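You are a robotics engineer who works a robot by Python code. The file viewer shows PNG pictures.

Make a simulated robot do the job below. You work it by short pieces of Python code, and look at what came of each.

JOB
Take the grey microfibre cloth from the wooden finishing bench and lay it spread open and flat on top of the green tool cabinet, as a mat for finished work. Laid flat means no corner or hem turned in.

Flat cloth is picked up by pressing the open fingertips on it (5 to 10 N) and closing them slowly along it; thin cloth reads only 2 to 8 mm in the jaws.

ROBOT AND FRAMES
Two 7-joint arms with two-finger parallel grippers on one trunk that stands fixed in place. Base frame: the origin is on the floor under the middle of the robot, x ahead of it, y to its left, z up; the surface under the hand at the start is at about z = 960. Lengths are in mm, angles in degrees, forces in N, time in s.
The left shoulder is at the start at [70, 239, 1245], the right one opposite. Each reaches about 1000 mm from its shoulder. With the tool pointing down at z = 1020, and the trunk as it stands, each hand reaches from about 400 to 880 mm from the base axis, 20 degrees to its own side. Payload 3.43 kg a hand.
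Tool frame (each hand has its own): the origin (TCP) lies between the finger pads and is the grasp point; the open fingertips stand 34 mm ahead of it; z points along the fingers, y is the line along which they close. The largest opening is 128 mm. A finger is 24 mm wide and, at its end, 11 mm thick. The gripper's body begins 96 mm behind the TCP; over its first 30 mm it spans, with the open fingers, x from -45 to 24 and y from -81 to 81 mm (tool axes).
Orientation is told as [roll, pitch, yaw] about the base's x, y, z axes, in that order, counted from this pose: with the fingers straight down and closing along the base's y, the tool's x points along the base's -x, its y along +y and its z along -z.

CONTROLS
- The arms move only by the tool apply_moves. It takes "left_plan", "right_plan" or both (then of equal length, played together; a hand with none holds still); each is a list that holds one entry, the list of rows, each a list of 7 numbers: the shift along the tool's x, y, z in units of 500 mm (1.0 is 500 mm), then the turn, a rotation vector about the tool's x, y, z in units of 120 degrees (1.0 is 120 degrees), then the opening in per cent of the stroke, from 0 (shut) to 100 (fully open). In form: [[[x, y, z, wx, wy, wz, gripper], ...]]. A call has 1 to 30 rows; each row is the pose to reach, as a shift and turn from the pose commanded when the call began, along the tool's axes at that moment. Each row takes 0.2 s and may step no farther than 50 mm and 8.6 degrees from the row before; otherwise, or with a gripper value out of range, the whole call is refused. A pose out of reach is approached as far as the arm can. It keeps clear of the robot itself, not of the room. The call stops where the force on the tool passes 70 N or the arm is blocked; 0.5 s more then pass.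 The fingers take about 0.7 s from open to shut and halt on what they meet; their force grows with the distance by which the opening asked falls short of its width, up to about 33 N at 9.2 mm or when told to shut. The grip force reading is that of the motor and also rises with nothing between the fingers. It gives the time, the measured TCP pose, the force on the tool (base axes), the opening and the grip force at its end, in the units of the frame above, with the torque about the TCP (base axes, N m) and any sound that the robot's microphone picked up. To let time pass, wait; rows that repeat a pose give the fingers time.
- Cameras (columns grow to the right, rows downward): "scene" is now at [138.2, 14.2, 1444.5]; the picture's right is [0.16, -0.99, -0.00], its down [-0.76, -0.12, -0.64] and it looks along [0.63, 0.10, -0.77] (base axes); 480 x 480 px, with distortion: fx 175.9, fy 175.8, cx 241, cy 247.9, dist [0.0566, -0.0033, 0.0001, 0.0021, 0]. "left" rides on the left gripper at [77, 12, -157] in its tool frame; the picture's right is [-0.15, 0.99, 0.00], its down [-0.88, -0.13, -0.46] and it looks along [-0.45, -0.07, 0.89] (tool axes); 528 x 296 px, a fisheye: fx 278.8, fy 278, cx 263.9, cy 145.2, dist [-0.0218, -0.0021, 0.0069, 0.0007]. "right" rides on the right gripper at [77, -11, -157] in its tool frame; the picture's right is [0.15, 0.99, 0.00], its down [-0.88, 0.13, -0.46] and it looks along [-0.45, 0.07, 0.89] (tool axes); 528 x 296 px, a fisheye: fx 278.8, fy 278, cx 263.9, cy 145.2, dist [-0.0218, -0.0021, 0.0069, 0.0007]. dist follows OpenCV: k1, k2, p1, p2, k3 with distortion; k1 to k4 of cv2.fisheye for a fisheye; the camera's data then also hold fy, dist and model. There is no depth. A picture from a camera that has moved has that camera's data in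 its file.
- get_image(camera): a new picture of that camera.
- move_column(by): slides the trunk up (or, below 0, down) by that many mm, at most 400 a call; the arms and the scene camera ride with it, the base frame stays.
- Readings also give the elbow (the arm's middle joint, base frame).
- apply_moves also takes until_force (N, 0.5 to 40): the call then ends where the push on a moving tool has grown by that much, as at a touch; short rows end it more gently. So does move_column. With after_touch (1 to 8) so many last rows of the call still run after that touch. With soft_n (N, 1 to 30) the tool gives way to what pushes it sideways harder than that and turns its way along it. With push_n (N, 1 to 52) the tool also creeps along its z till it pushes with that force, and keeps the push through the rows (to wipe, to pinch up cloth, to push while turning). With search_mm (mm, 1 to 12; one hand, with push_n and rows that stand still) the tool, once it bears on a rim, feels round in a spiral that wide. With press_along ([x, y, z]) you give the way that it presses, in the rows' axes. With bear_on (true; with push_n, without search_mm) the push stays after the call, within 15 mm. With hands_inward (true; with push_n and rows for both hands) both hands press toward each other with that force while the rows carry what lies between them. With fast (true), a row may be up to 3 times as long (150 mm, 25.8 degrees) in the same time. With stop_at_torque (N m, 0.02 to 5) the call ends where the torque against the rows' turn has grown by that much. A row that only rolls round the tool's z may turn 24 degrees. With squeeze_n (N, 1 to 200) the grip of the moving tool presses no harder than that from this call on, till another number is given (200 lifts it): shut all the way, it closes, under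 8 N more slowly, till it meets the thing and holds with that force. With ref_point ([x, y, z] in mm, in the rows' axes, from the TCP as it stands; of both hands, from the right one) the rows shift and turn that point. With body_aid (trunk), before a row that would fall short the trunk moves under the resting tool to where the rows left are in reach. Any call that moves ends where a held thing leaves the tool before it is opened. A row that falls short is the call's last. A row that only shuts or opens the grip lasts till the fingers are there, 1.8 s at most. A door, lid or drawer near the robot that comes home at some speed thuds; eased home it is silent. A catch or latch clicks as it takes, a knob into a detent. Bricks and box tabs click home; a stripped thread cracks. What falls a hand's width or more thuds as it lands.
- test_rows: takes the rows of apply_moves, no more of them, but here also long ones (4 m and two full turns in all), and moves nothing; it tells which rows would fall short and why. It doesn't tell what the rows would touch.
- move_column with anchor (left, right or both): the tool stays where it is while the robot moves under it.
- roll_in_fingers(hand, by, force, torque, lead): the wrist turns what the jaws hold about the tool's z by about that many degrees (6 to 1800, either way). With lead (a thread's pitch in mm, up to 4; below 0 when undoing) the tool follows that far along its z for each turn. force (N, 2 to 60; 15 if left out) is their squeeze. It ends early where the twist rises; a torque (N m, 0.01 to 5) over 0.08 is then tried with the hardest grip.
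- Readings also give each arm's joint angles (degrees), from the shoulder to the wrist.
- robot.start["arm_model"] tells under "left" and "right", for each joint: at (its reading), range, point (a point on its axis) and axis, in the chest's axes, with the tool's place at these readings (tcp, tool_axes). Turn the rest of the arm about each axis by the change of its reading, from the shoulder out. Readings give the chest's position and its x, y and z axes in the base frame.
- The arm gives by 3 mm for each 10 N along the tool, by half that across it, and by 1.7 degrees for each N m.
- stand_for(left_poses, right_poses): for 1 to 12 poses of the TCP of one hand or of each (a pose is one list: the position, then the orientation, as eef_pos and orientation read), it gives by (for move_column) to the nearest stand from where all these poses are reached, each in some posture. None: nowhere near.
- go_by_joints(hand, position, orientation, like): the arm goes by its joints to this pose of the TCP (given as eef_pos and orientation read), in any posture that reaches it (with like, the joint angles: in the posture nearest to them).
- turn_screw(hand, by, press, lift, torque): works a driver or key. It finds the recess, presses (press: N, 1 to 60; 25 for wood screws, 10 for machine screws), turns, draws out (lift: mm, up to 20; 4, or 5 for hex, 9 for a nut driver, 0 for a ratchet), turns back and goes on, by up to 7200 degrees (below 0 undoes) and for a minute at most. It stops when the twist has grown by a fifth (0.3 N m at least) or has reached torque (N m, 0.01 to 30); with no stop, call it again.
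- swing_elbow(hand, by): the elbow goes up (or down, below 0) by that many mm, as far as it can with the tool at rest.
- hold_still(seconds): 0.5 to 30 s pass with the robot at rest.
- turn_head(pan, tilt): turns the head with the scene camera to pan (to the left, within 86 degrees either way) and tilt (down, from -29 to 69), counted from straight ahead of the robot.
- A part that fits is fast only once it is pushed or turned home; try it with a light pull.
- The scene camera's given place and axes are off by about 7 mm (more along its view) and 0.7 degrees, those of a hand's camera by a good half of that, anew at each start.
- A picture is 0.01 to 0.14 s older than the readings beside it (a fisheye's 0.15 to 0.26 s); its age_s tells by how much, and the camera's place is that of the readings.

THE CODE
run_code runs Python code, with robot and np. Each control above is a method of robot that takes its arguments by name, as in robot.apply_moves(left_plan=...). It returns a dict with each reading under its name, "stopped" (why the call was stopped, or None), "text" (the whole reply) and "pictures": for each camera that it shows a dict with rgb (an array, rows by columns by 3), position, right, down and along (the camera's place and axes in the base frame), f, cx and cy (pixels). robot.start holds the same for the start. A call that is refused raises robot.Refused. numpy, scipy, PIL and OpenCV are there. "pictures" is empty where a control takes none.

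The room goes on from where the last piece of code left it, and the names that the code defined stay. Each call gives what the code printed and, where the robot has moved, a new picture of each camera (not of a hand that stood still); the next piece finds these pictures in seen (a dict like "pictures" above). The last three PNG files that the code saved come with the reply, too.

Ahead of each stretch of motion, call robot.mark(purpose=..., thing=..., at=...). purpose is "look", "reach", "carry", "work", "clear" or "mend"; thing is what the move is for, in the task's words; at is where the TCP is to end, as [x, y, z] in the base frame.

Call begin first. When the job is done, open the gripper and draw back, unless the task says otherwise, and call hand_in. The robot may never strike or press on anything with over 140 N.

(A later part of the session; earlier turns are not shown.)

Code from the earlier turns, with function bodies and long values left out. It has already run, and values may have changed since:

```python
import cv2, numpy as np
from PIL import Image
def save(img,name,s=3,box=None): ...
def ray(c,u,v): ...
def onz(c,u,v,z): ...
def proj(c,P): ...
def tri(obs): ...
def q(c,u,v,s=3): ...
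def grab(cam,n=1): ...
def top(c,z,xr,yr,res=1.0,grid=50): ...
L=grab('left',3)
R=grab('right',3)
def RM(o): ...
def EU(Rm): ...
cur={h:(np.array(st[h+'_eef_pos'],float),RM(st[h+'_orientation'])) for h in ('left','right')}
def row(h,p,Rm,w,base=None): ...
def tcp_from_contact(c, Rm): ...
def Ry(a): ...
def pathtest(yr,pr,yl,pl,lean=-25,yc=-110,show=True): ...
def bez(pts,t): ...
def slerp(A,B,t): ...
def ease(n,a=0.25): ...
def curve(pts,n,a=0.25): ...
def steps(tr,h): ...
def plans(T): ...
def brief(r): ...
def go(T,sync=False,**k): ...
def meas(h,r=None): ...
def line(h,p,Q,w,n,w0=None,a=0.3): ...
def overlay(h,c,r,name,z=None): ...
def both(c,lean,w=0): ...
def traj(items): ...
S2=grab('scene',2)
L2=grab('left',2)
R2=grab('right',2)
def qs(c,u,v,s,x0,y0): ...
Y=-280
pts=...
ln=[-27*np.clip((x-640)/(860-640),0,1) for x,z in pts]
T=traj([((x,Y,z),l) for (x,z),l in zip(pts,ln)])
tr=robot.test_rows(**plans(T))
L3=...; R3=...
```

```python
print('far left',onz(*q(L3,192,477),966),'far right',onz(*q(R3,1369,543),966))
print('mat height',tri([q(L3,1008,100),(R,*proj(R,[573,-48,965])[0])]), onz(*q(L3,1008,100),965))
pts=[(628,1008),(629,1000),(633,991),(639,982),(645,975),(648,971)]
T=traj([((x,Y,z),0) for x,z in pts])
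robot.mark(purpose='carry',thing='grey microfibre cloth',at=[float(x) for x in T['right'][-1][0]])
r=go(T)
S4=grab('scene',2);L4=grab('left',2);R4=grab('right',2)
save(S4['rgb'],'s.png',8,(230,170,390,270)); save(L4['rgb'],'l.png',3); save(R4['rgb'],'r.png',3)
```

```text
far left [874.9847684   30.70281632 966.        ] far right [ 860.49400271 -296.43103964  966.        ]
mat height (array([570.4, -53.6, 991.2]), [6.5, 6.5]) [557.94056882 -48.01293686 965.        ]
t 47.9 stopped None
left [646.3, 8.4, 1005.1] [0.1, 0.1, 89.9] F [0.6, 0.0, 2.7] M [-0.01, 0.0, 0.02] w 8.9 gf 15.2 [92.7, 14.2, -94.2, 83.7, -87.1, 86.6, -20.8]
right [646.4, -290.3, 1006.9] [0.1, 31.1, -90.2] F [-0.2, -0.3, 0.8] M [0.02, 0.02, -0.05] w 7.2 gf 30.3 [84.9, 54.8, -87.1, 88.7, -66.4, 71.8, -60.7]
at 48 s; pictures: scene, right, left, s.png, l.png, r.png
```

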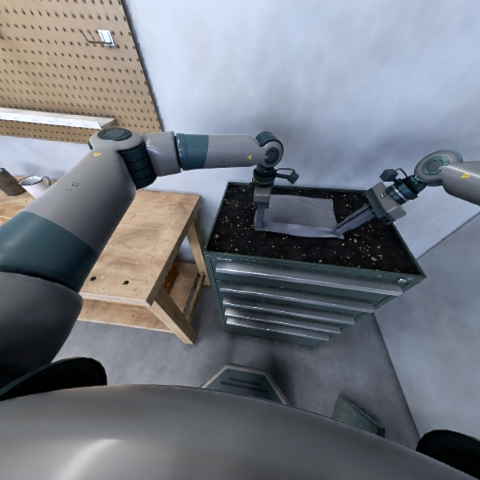

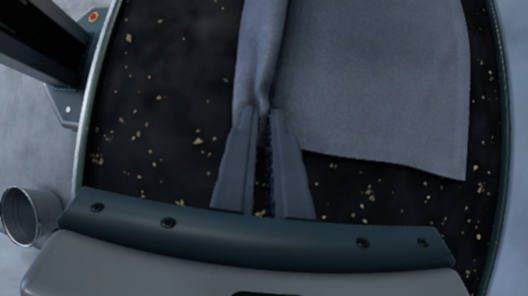

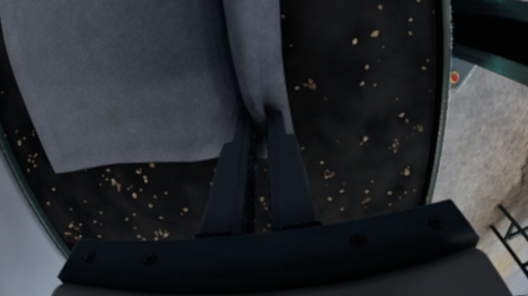

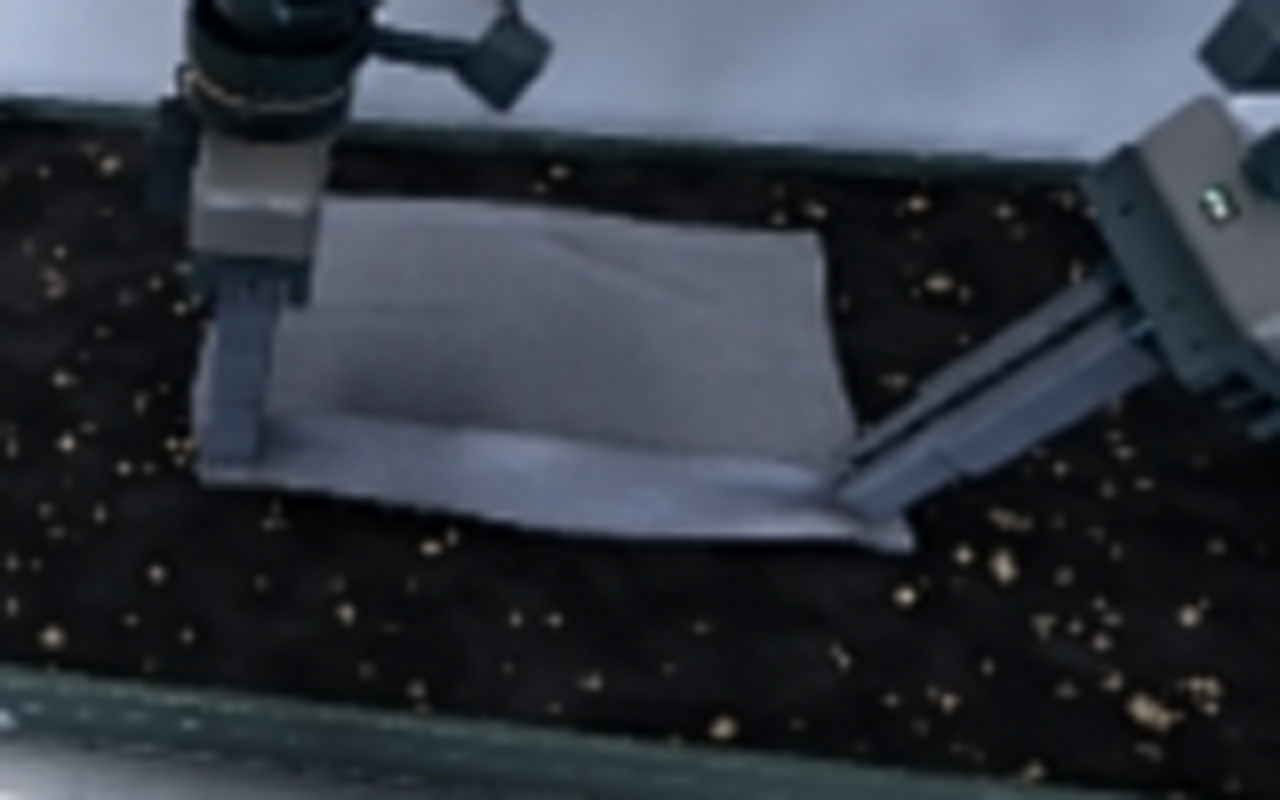

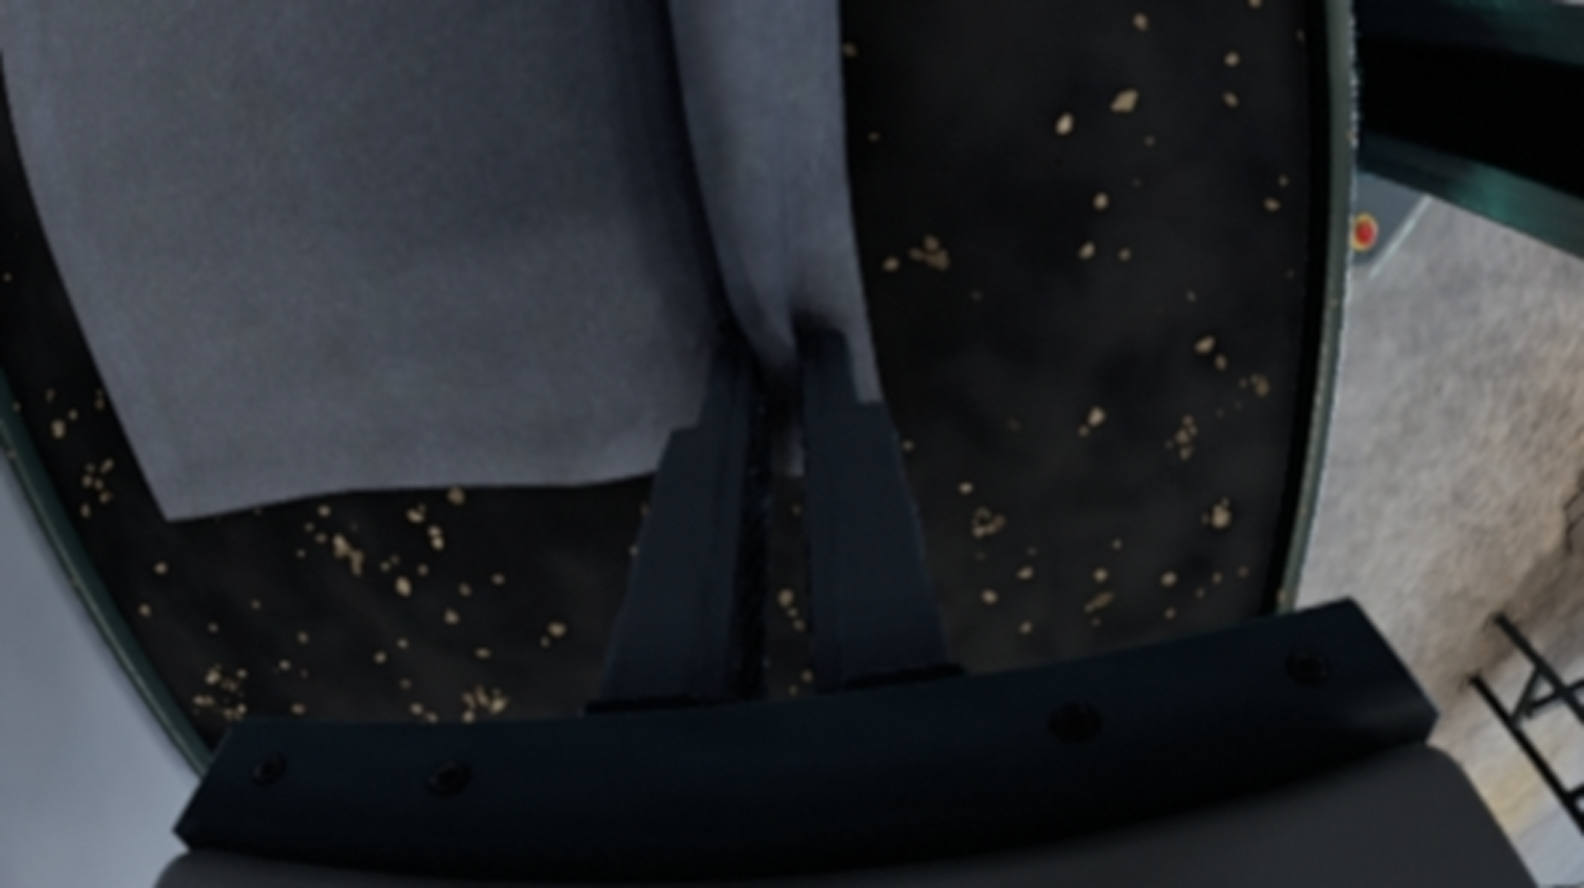

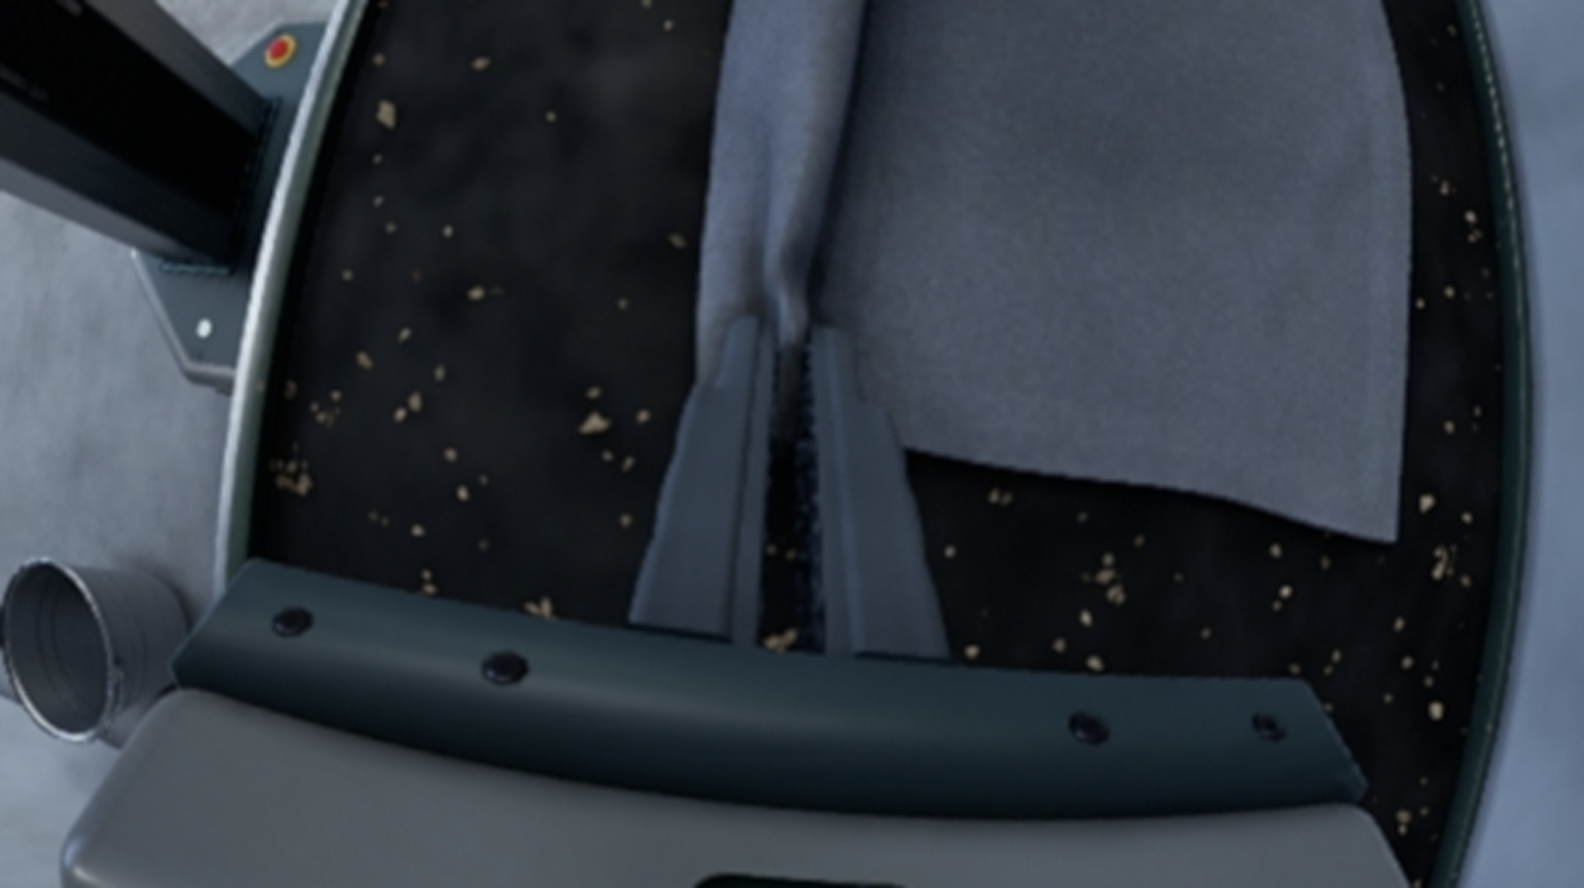

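```python
seq=[(0,0,0),(-0.3,0,0.3),(-0.6,0,0.6),(-1,0,1)]
for i,w in enumerate(np.linspace(8,57,9)[1:]): seq.append((-(w-8)/2-2-(i+1)*0.75,w,1))
T={h:[(cur[h][0]+[dx,-o if h=='right' else 0,0],cur[h][1],w) for dx,w,o in seq[1:]] for h in cur}
robot.mark(purpose='work',thing='grey microfibre cloth',at=[float(x) for x in T['right'][-1][0]])
r=go(T,sync=True,push_n=5)
S5=grab('scene',2);L5=grab('left',2);R5=grab('right',2)
save(S5['rgb'],'s.png',8,(230,170,390,270)); save(L5['rgb'],'l.png',3); save(R5['rgb'],'r.png',3)
```

```text
t 50.6 stopped None
left [614.8, 8.1, 997.1] [-0.2, -0.2, 89.9] F [2.1, 0.1, 5.1] M [-0.01, -0.05, 0.01] w 57.3 gf 0.1 [92.4, 15.8, -94.6, 91.1, -88.3, 86.0, -15.0]
right [614.2, -287.7, 1000.3] [0.0, 31.1, -90.1] F [-0.1, 0.4, 1.8] M [-0.02, -0.01, 0.01] w 57.3 gf 0.3 [83.9, 58.2, -87.1, 95.8, -67.8, 69.8, -57.6]
at 51 s; pictures: scene, right, left, s.png, l.png, r.png
```

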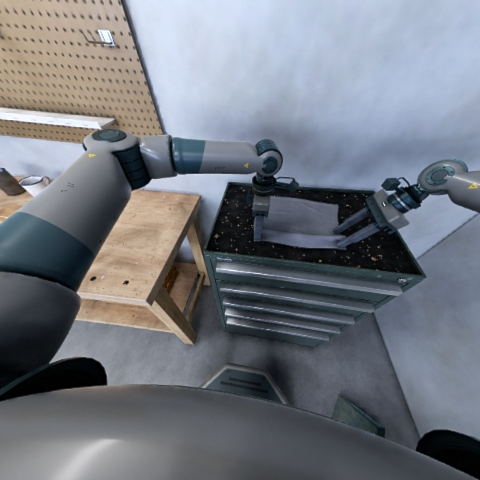

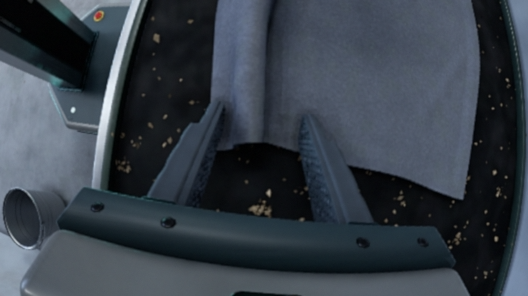

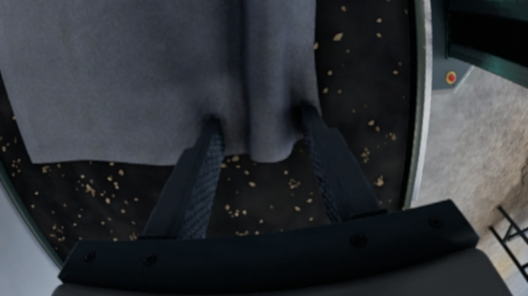

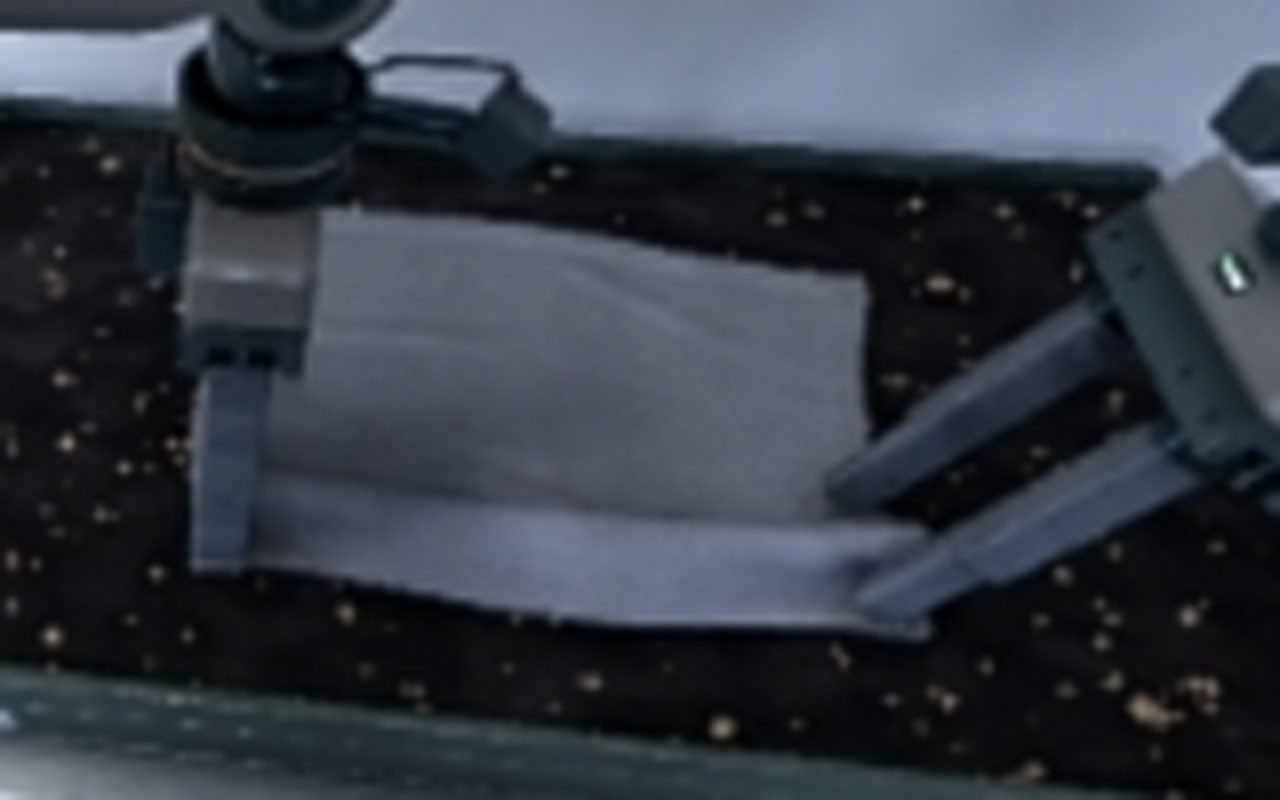

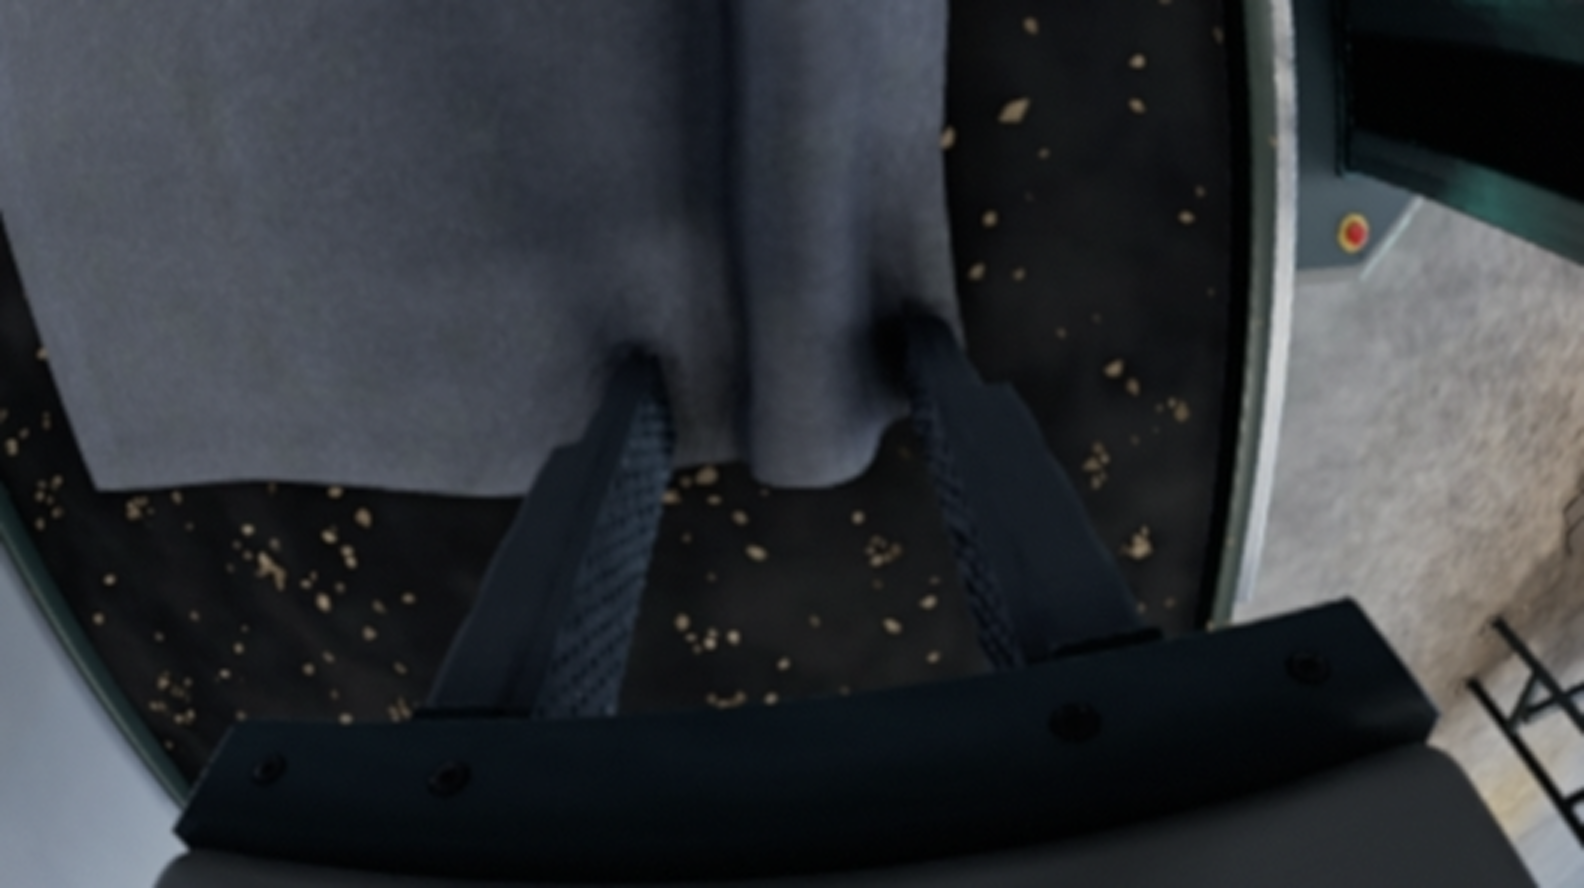

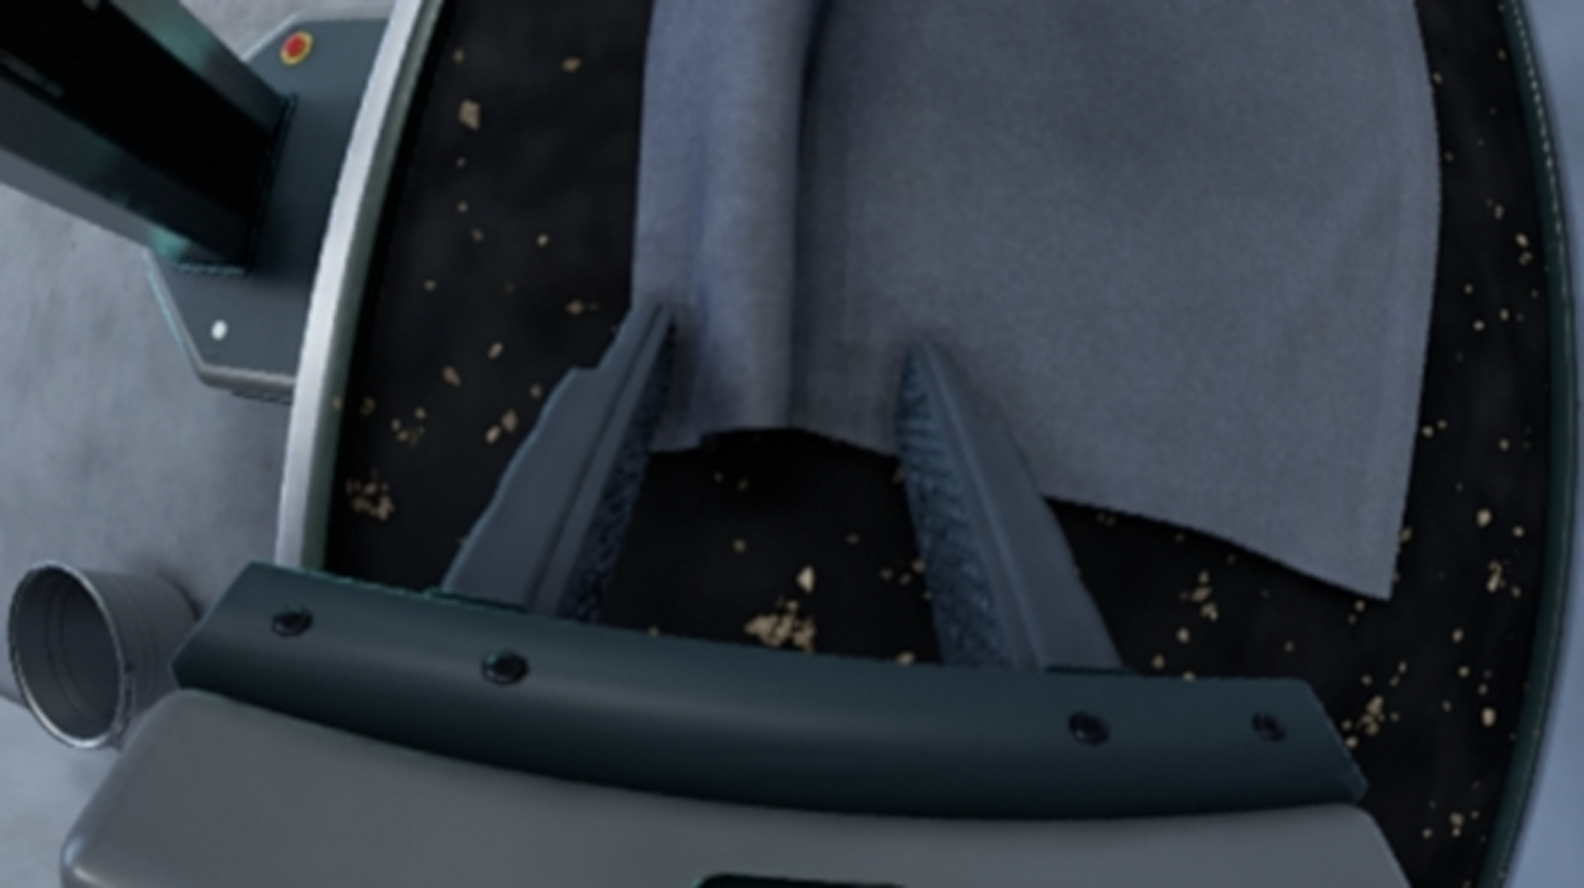

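```python
ZM=964
Image.fromarray(np.hstack([top(L5,ZM,(480,940),(-140,100),0.5,20),top(R5,ZM,(480,940),(-380,-100),0.5,20)])).save('t1.png')
print('far left',onz(*q(L5,97,491),ZM),'far right',onz(*q(R5,1391,600),ZM))
print('hem left',onz(*q(L5,957,315),ZM),'hem right',onz(*q(R5,631,308),ZM))
overlay('left',L5,r,'l.png');overlay('right',R5,r,'r.png')
print(r['text'])
```

```text
far left [871.02109139  11.42080677 964.        ] far right [ 821.41205969 -315.52616253  964.        ]
hem left [ 5.74116524e+02 -5.11999661e-01  9.64000000e+02] hem right [ 569.3426411  -259.20911771  964.        ]
time: 50.6
left_eef_pos: [614.8, 8.1, 997.1]
left_orientation: [-0.2, -0.2, 89.9]
left_ft_force: [2.1, 0.1, 5.1]
left_moment: [-0.01, -0.05, 0.01]
left_grip_width: 57.3
left_grip_force: 0.1
left_joint angles: [92.4, 15.8, -94.6, 91.1, -88.3, 86.0, -15.0]
left_elbow: [491.1, 324.7, 1259.5]
right_eef_pos: [614.2, -287.7, 1000.3]
right_orientation: [0.0, 31.1, -90.1]
right_ft_force: [-0.1, 0.4, 1.8]
right_moment: [-0.02, -0.01, 0.01]
right_grip_width: 57.3
right_grip_force: 0.3
right_joint angles: [83.9, 58.2, -87.1, 95.8, -67.8, 69.8, -57.6]
right_elbow: [321.0, -586.8, 1218.0]
left joints allow a turn about the tool's z of: [150.0, -190.0]
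right joints allow a turn about the tool's z of: [250.0, -110.0]
trunk travel left (down, up): [-725.0, 215.0]
chest position: [5.4, -2.1, 1244.3]
chest axes: [[1.0, 0.0, -0.0041], [0.0, 1.0, 0.0014], [0.0041, -0.0014, 1.0]]
head pan, tilt: [9.2, 49.7]
at 51 s; pictures: t1.png, l.png, r.png
```

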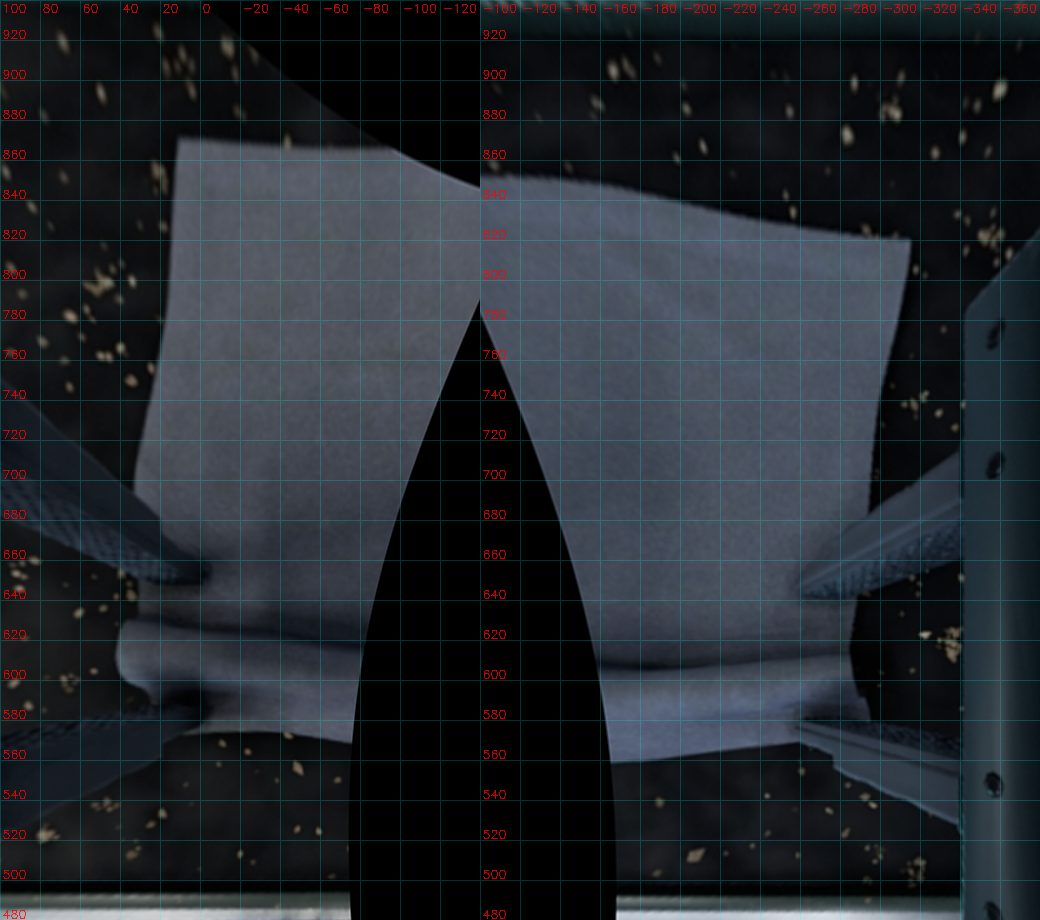

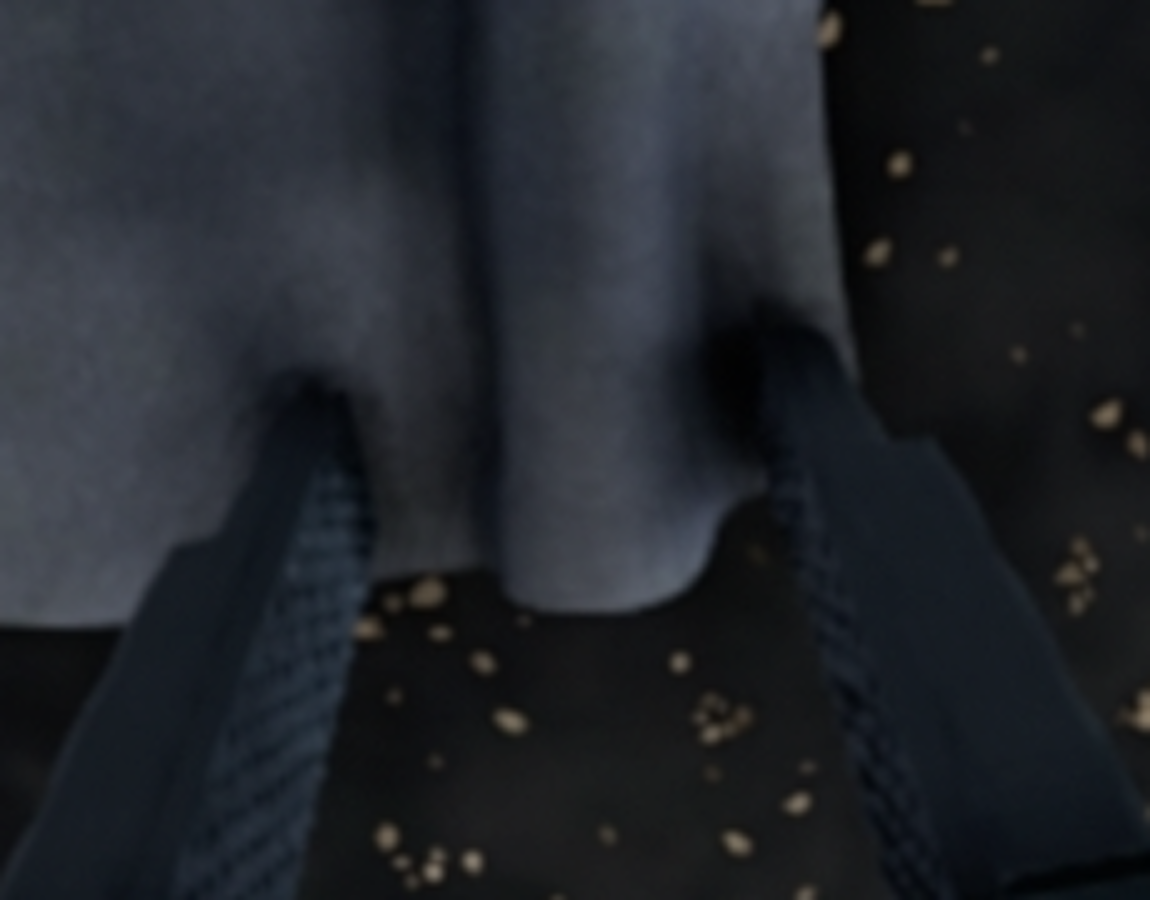

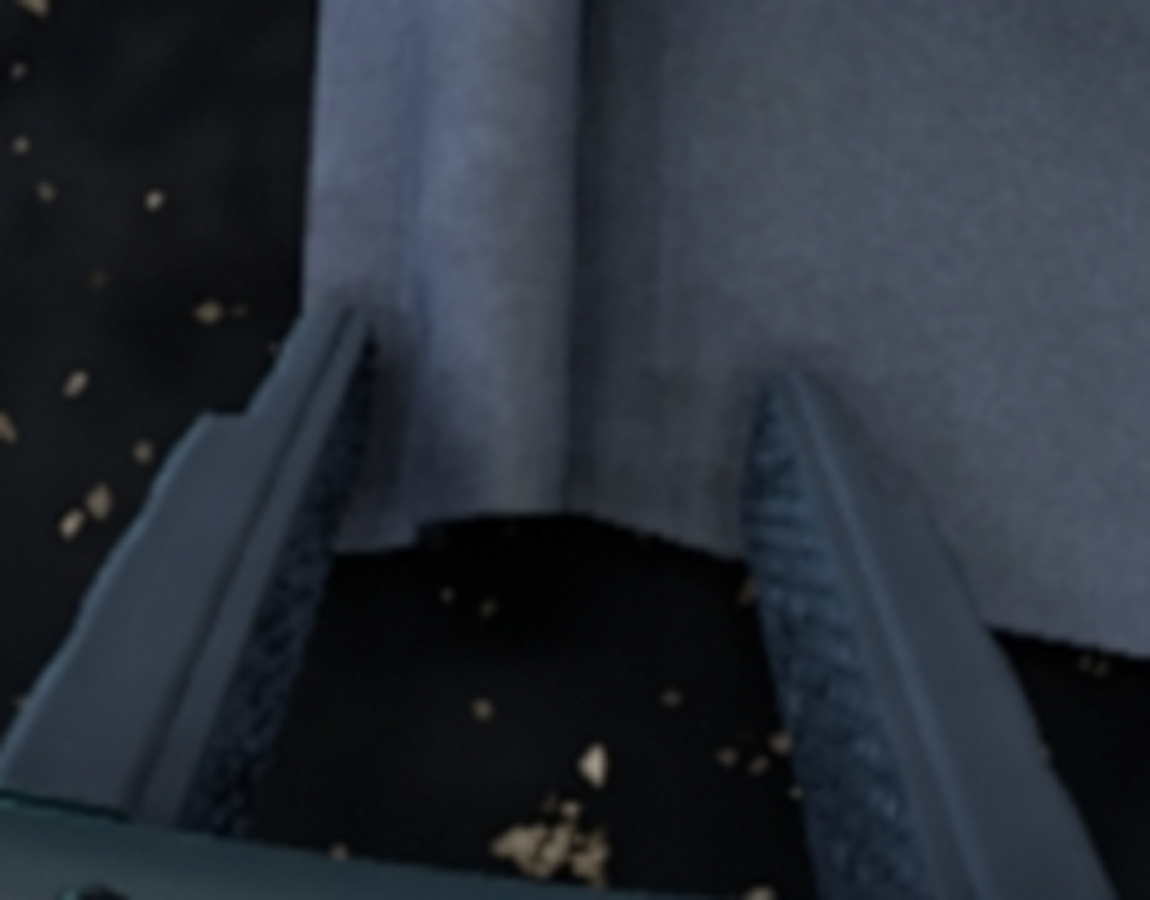

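```python
def spread(h,dA,dB,w0,dy,npress=4,n=10):
    tr=[(cur[h][0]+[-0.15*(i+1),0,0],cur[h][1],w0) for i in range(npress)]
    for s in np.linspace(0,1,n+1)[1:]:
        tr.append((cur[h][0]+[-0.6+s*(dA+dB)/2,dy*s,0],cur[h][1],w0+s*(dB-dA)))
    return tr
T={'left':spread('left',-24,0,57,0),'right':spread('right',-20,44,57,0)}
robot.mark(purpose='work',thing='grey microfibre cloth',at=[float(x) for x in T['right'][-1][0]])
r=go(T,sync=True,push_n=7)
def look(tag=''):
    global Sx,Lx,Rx
    Sx=grab('scene',2);Lx=grab('left',2);Rx=grab('right',2)
    save(Sx['rgb'],'s.png',8,(230,170,390,270))
    Image.fromarray(np.vstack([cv2.resize(c['rgb'],None,fx=2.5,fy=2.5,interpolation=cv2.INTER_CUBIC) for c in (Lx,Rx)])).save('lr.png')
    Image.fromarray(np.hstack([top(Lx,ZM,(480,940),(-180,100),0.5,20),top(Rx,ZM,(480,940),(-380,-80),0.5,20)])).save('t1.png')
look()
```

```text
t 53.8 stopped None
left [603.3, 8.2, 997.4] [-0.1, -0.1, 89.9] F [2.4, -0.3, 7.0] M [0.06, -0.08, 0.0] w 81.2 gf 0.4 [92.3, 16.4, -94.5, 93.3, -88.3, 85.9, -13.2]
right [623.2, -284.1, 997.7] [0.0, 30.9, -89.9] F [-2.4, -0.3, 7.0] M [0.02, 0.08, 0.0] w 121.1 gf 0.0 [83.6, 56.6, -86.9, 93.4, -67.7, 70.3, -58.6]
at 54 s; pictures: scene, right, left, s.png, lr.png, t1.png
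```

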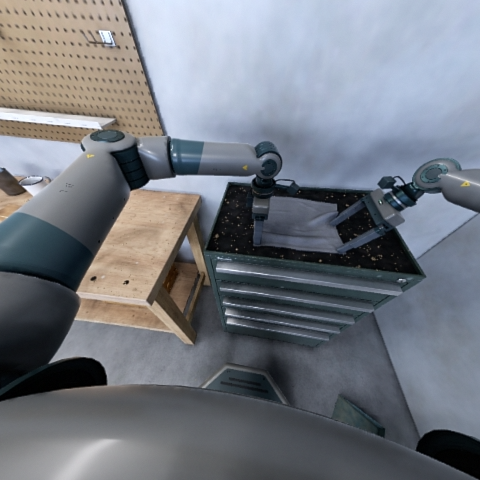

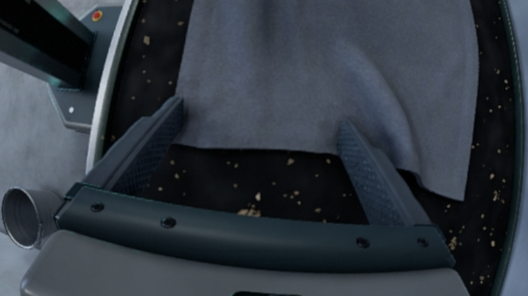

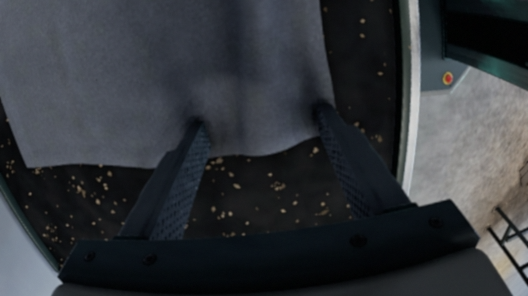

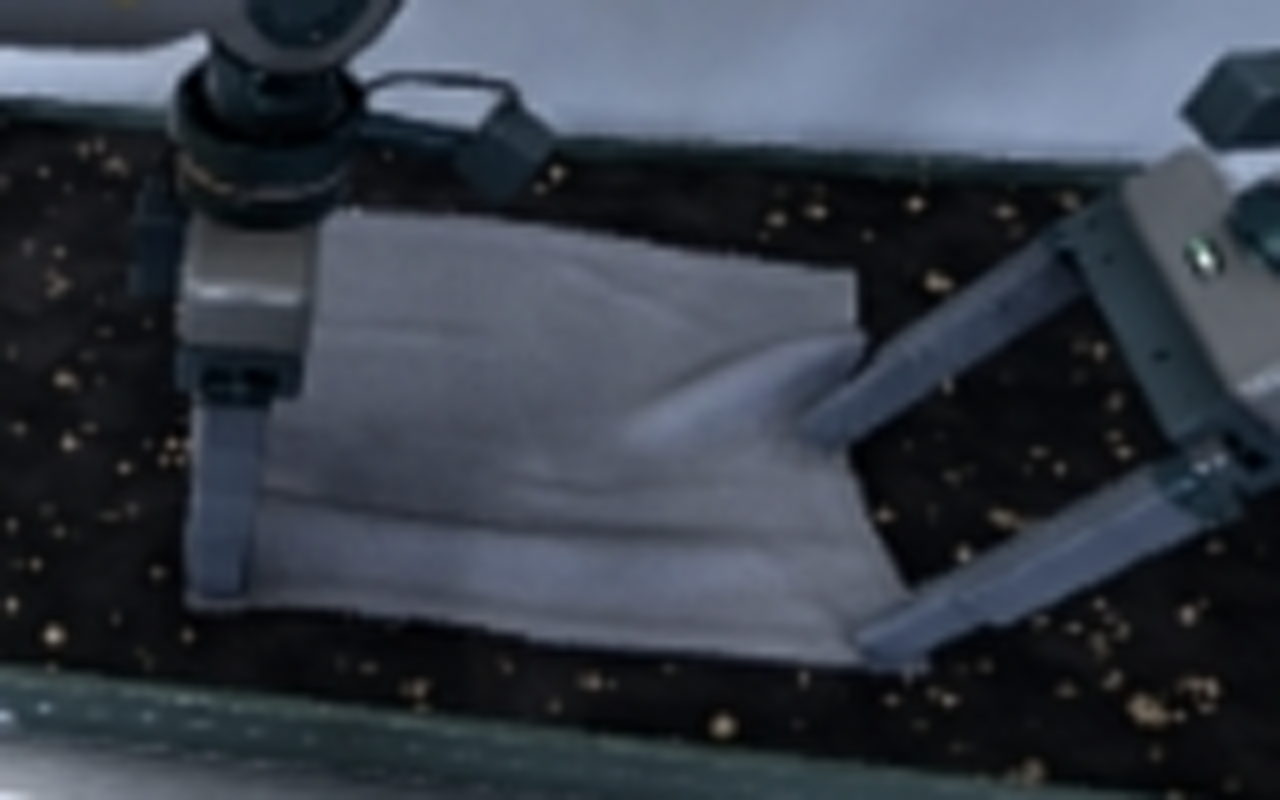

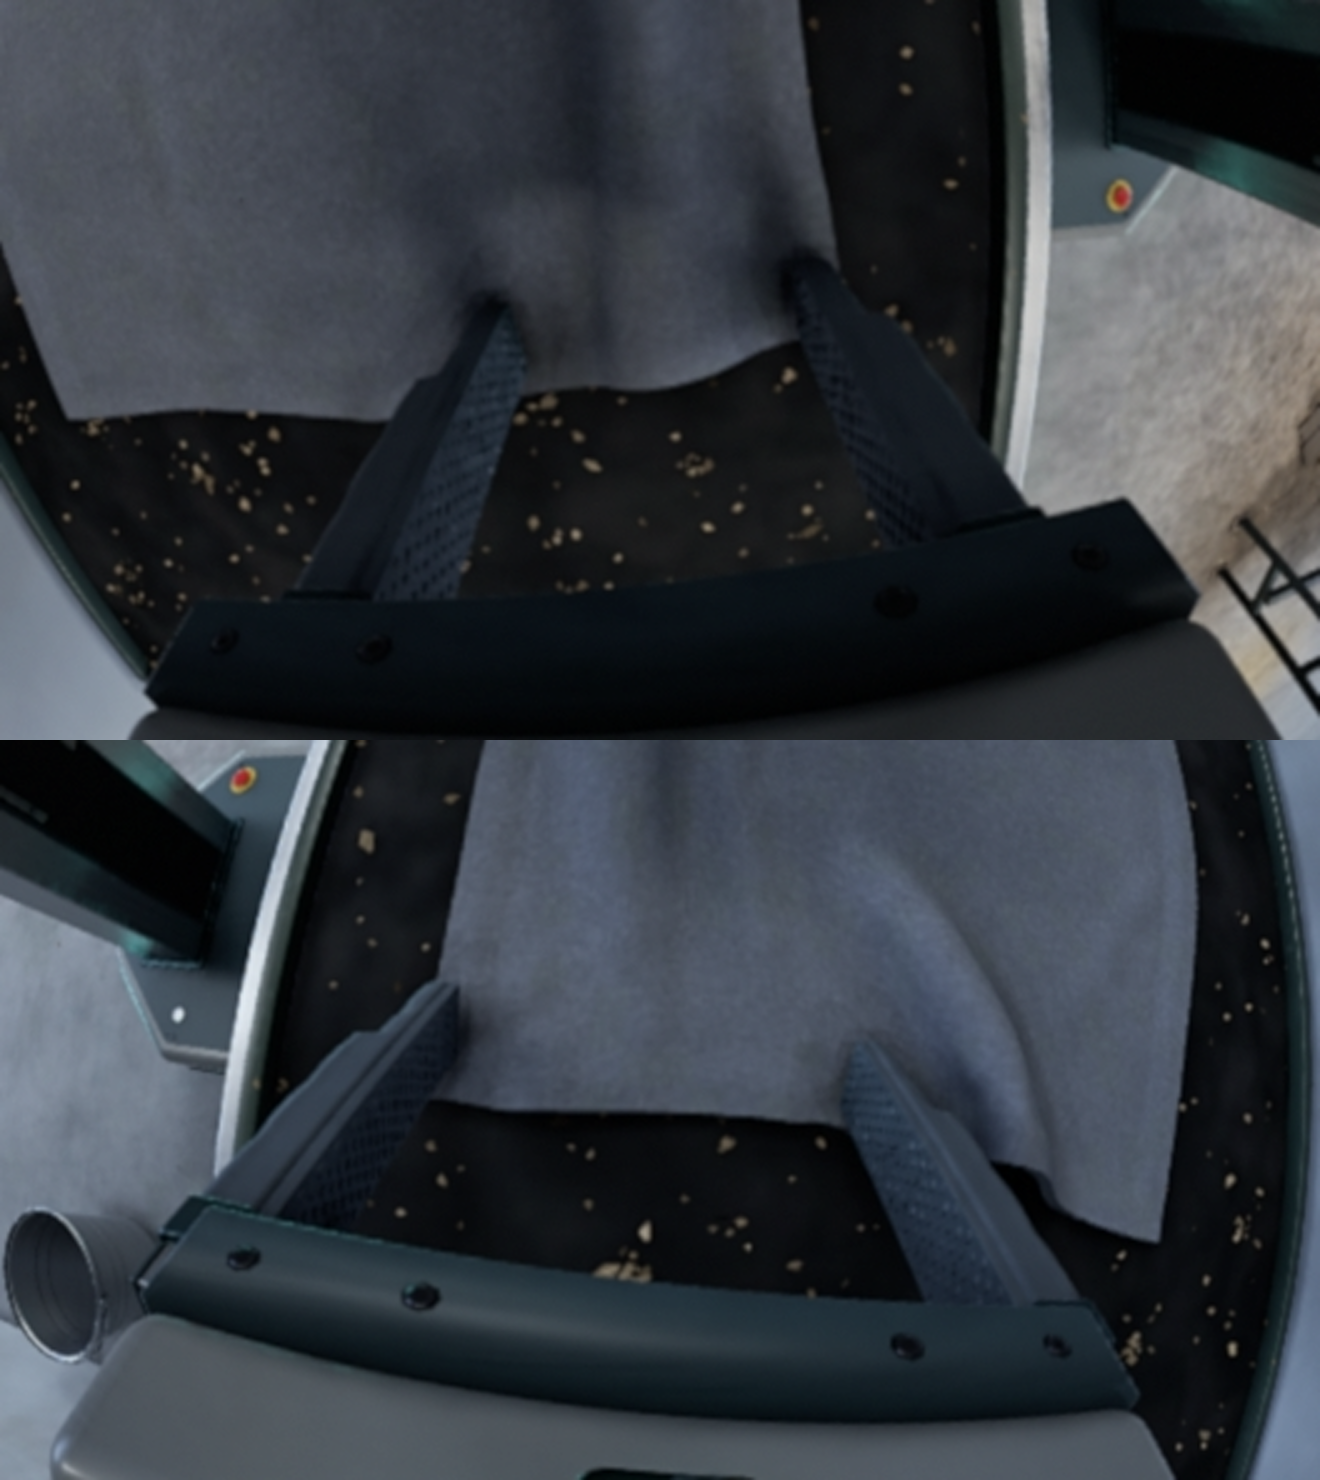

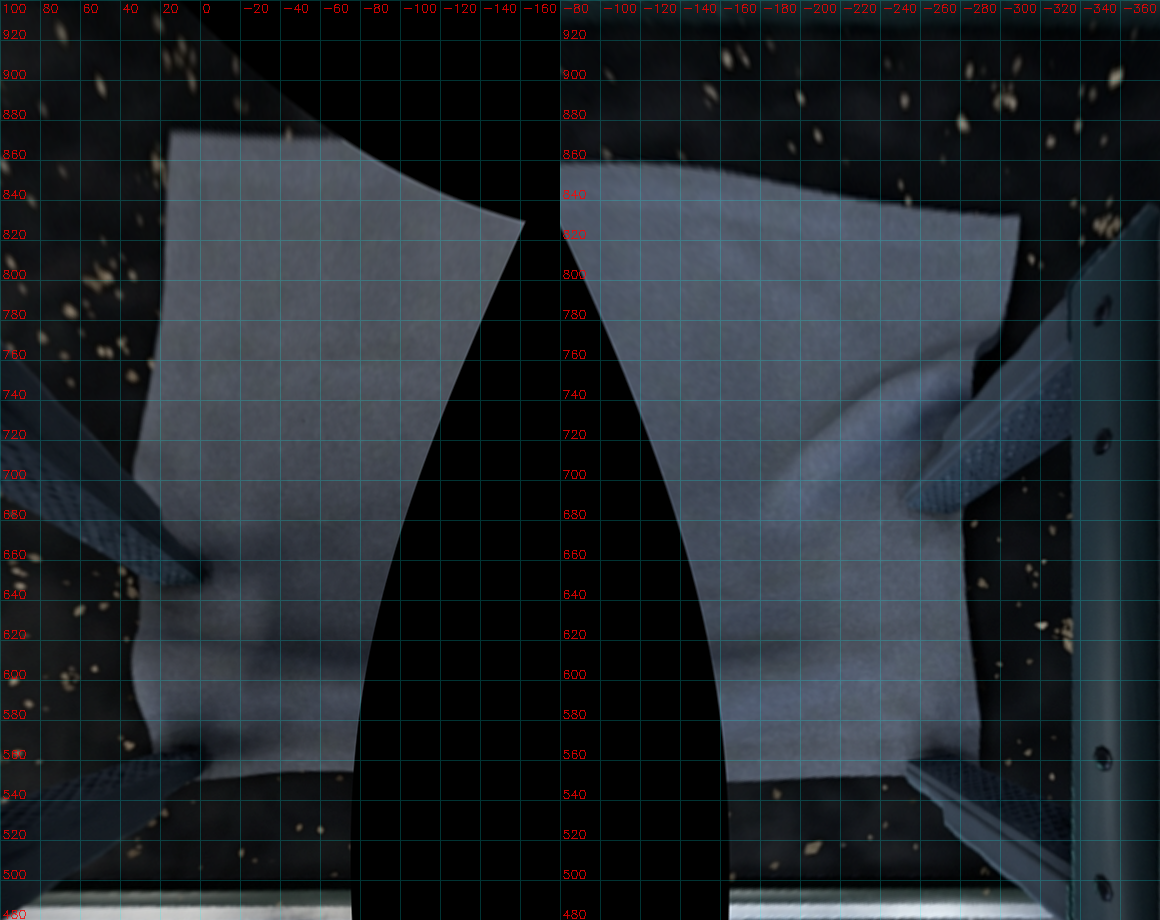

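```python
e=ease(9)
T={'left':[(cur['left'][0]+[-12*s,1*s,0],cur['left'][1],81+5*s) for s in e],
   'right':[(cur['right'][0]+[-38*s,-3*s,0],cur['right'][1],121) for s in e]}
robot.mark(purpose='work',thing='grey microfibre cloth',at=[float(x) for x in T['right'][-1][0]])
r=go(T,sync=True,push_n=6)
look()
```

```text
t 56.0 stopped None
left [589.4, 9.9, 997.7] [-0.2, 0.0, 90.0] F [1.8, 0.3, 5.7] M [-0.04, 0.01, 0.02] w 85.3 gf 0.0 [92.4, 17.2, -94.5, 96.4, -88.7, 85.8, -10.8]
right [587.7, -286.4, 997.5] [0.2, 31.0, -89.9] F [1.8, 0.8, 7.2] M [0.09, 0.06, -0.05] w 121.1 gf 0.0 [83.0, 61.0, -86.6, 101.0, -69.0, 68.7, -55.3]
at 56 s; pictures: scene, right, left, s.png, lr.png, t1.png
```

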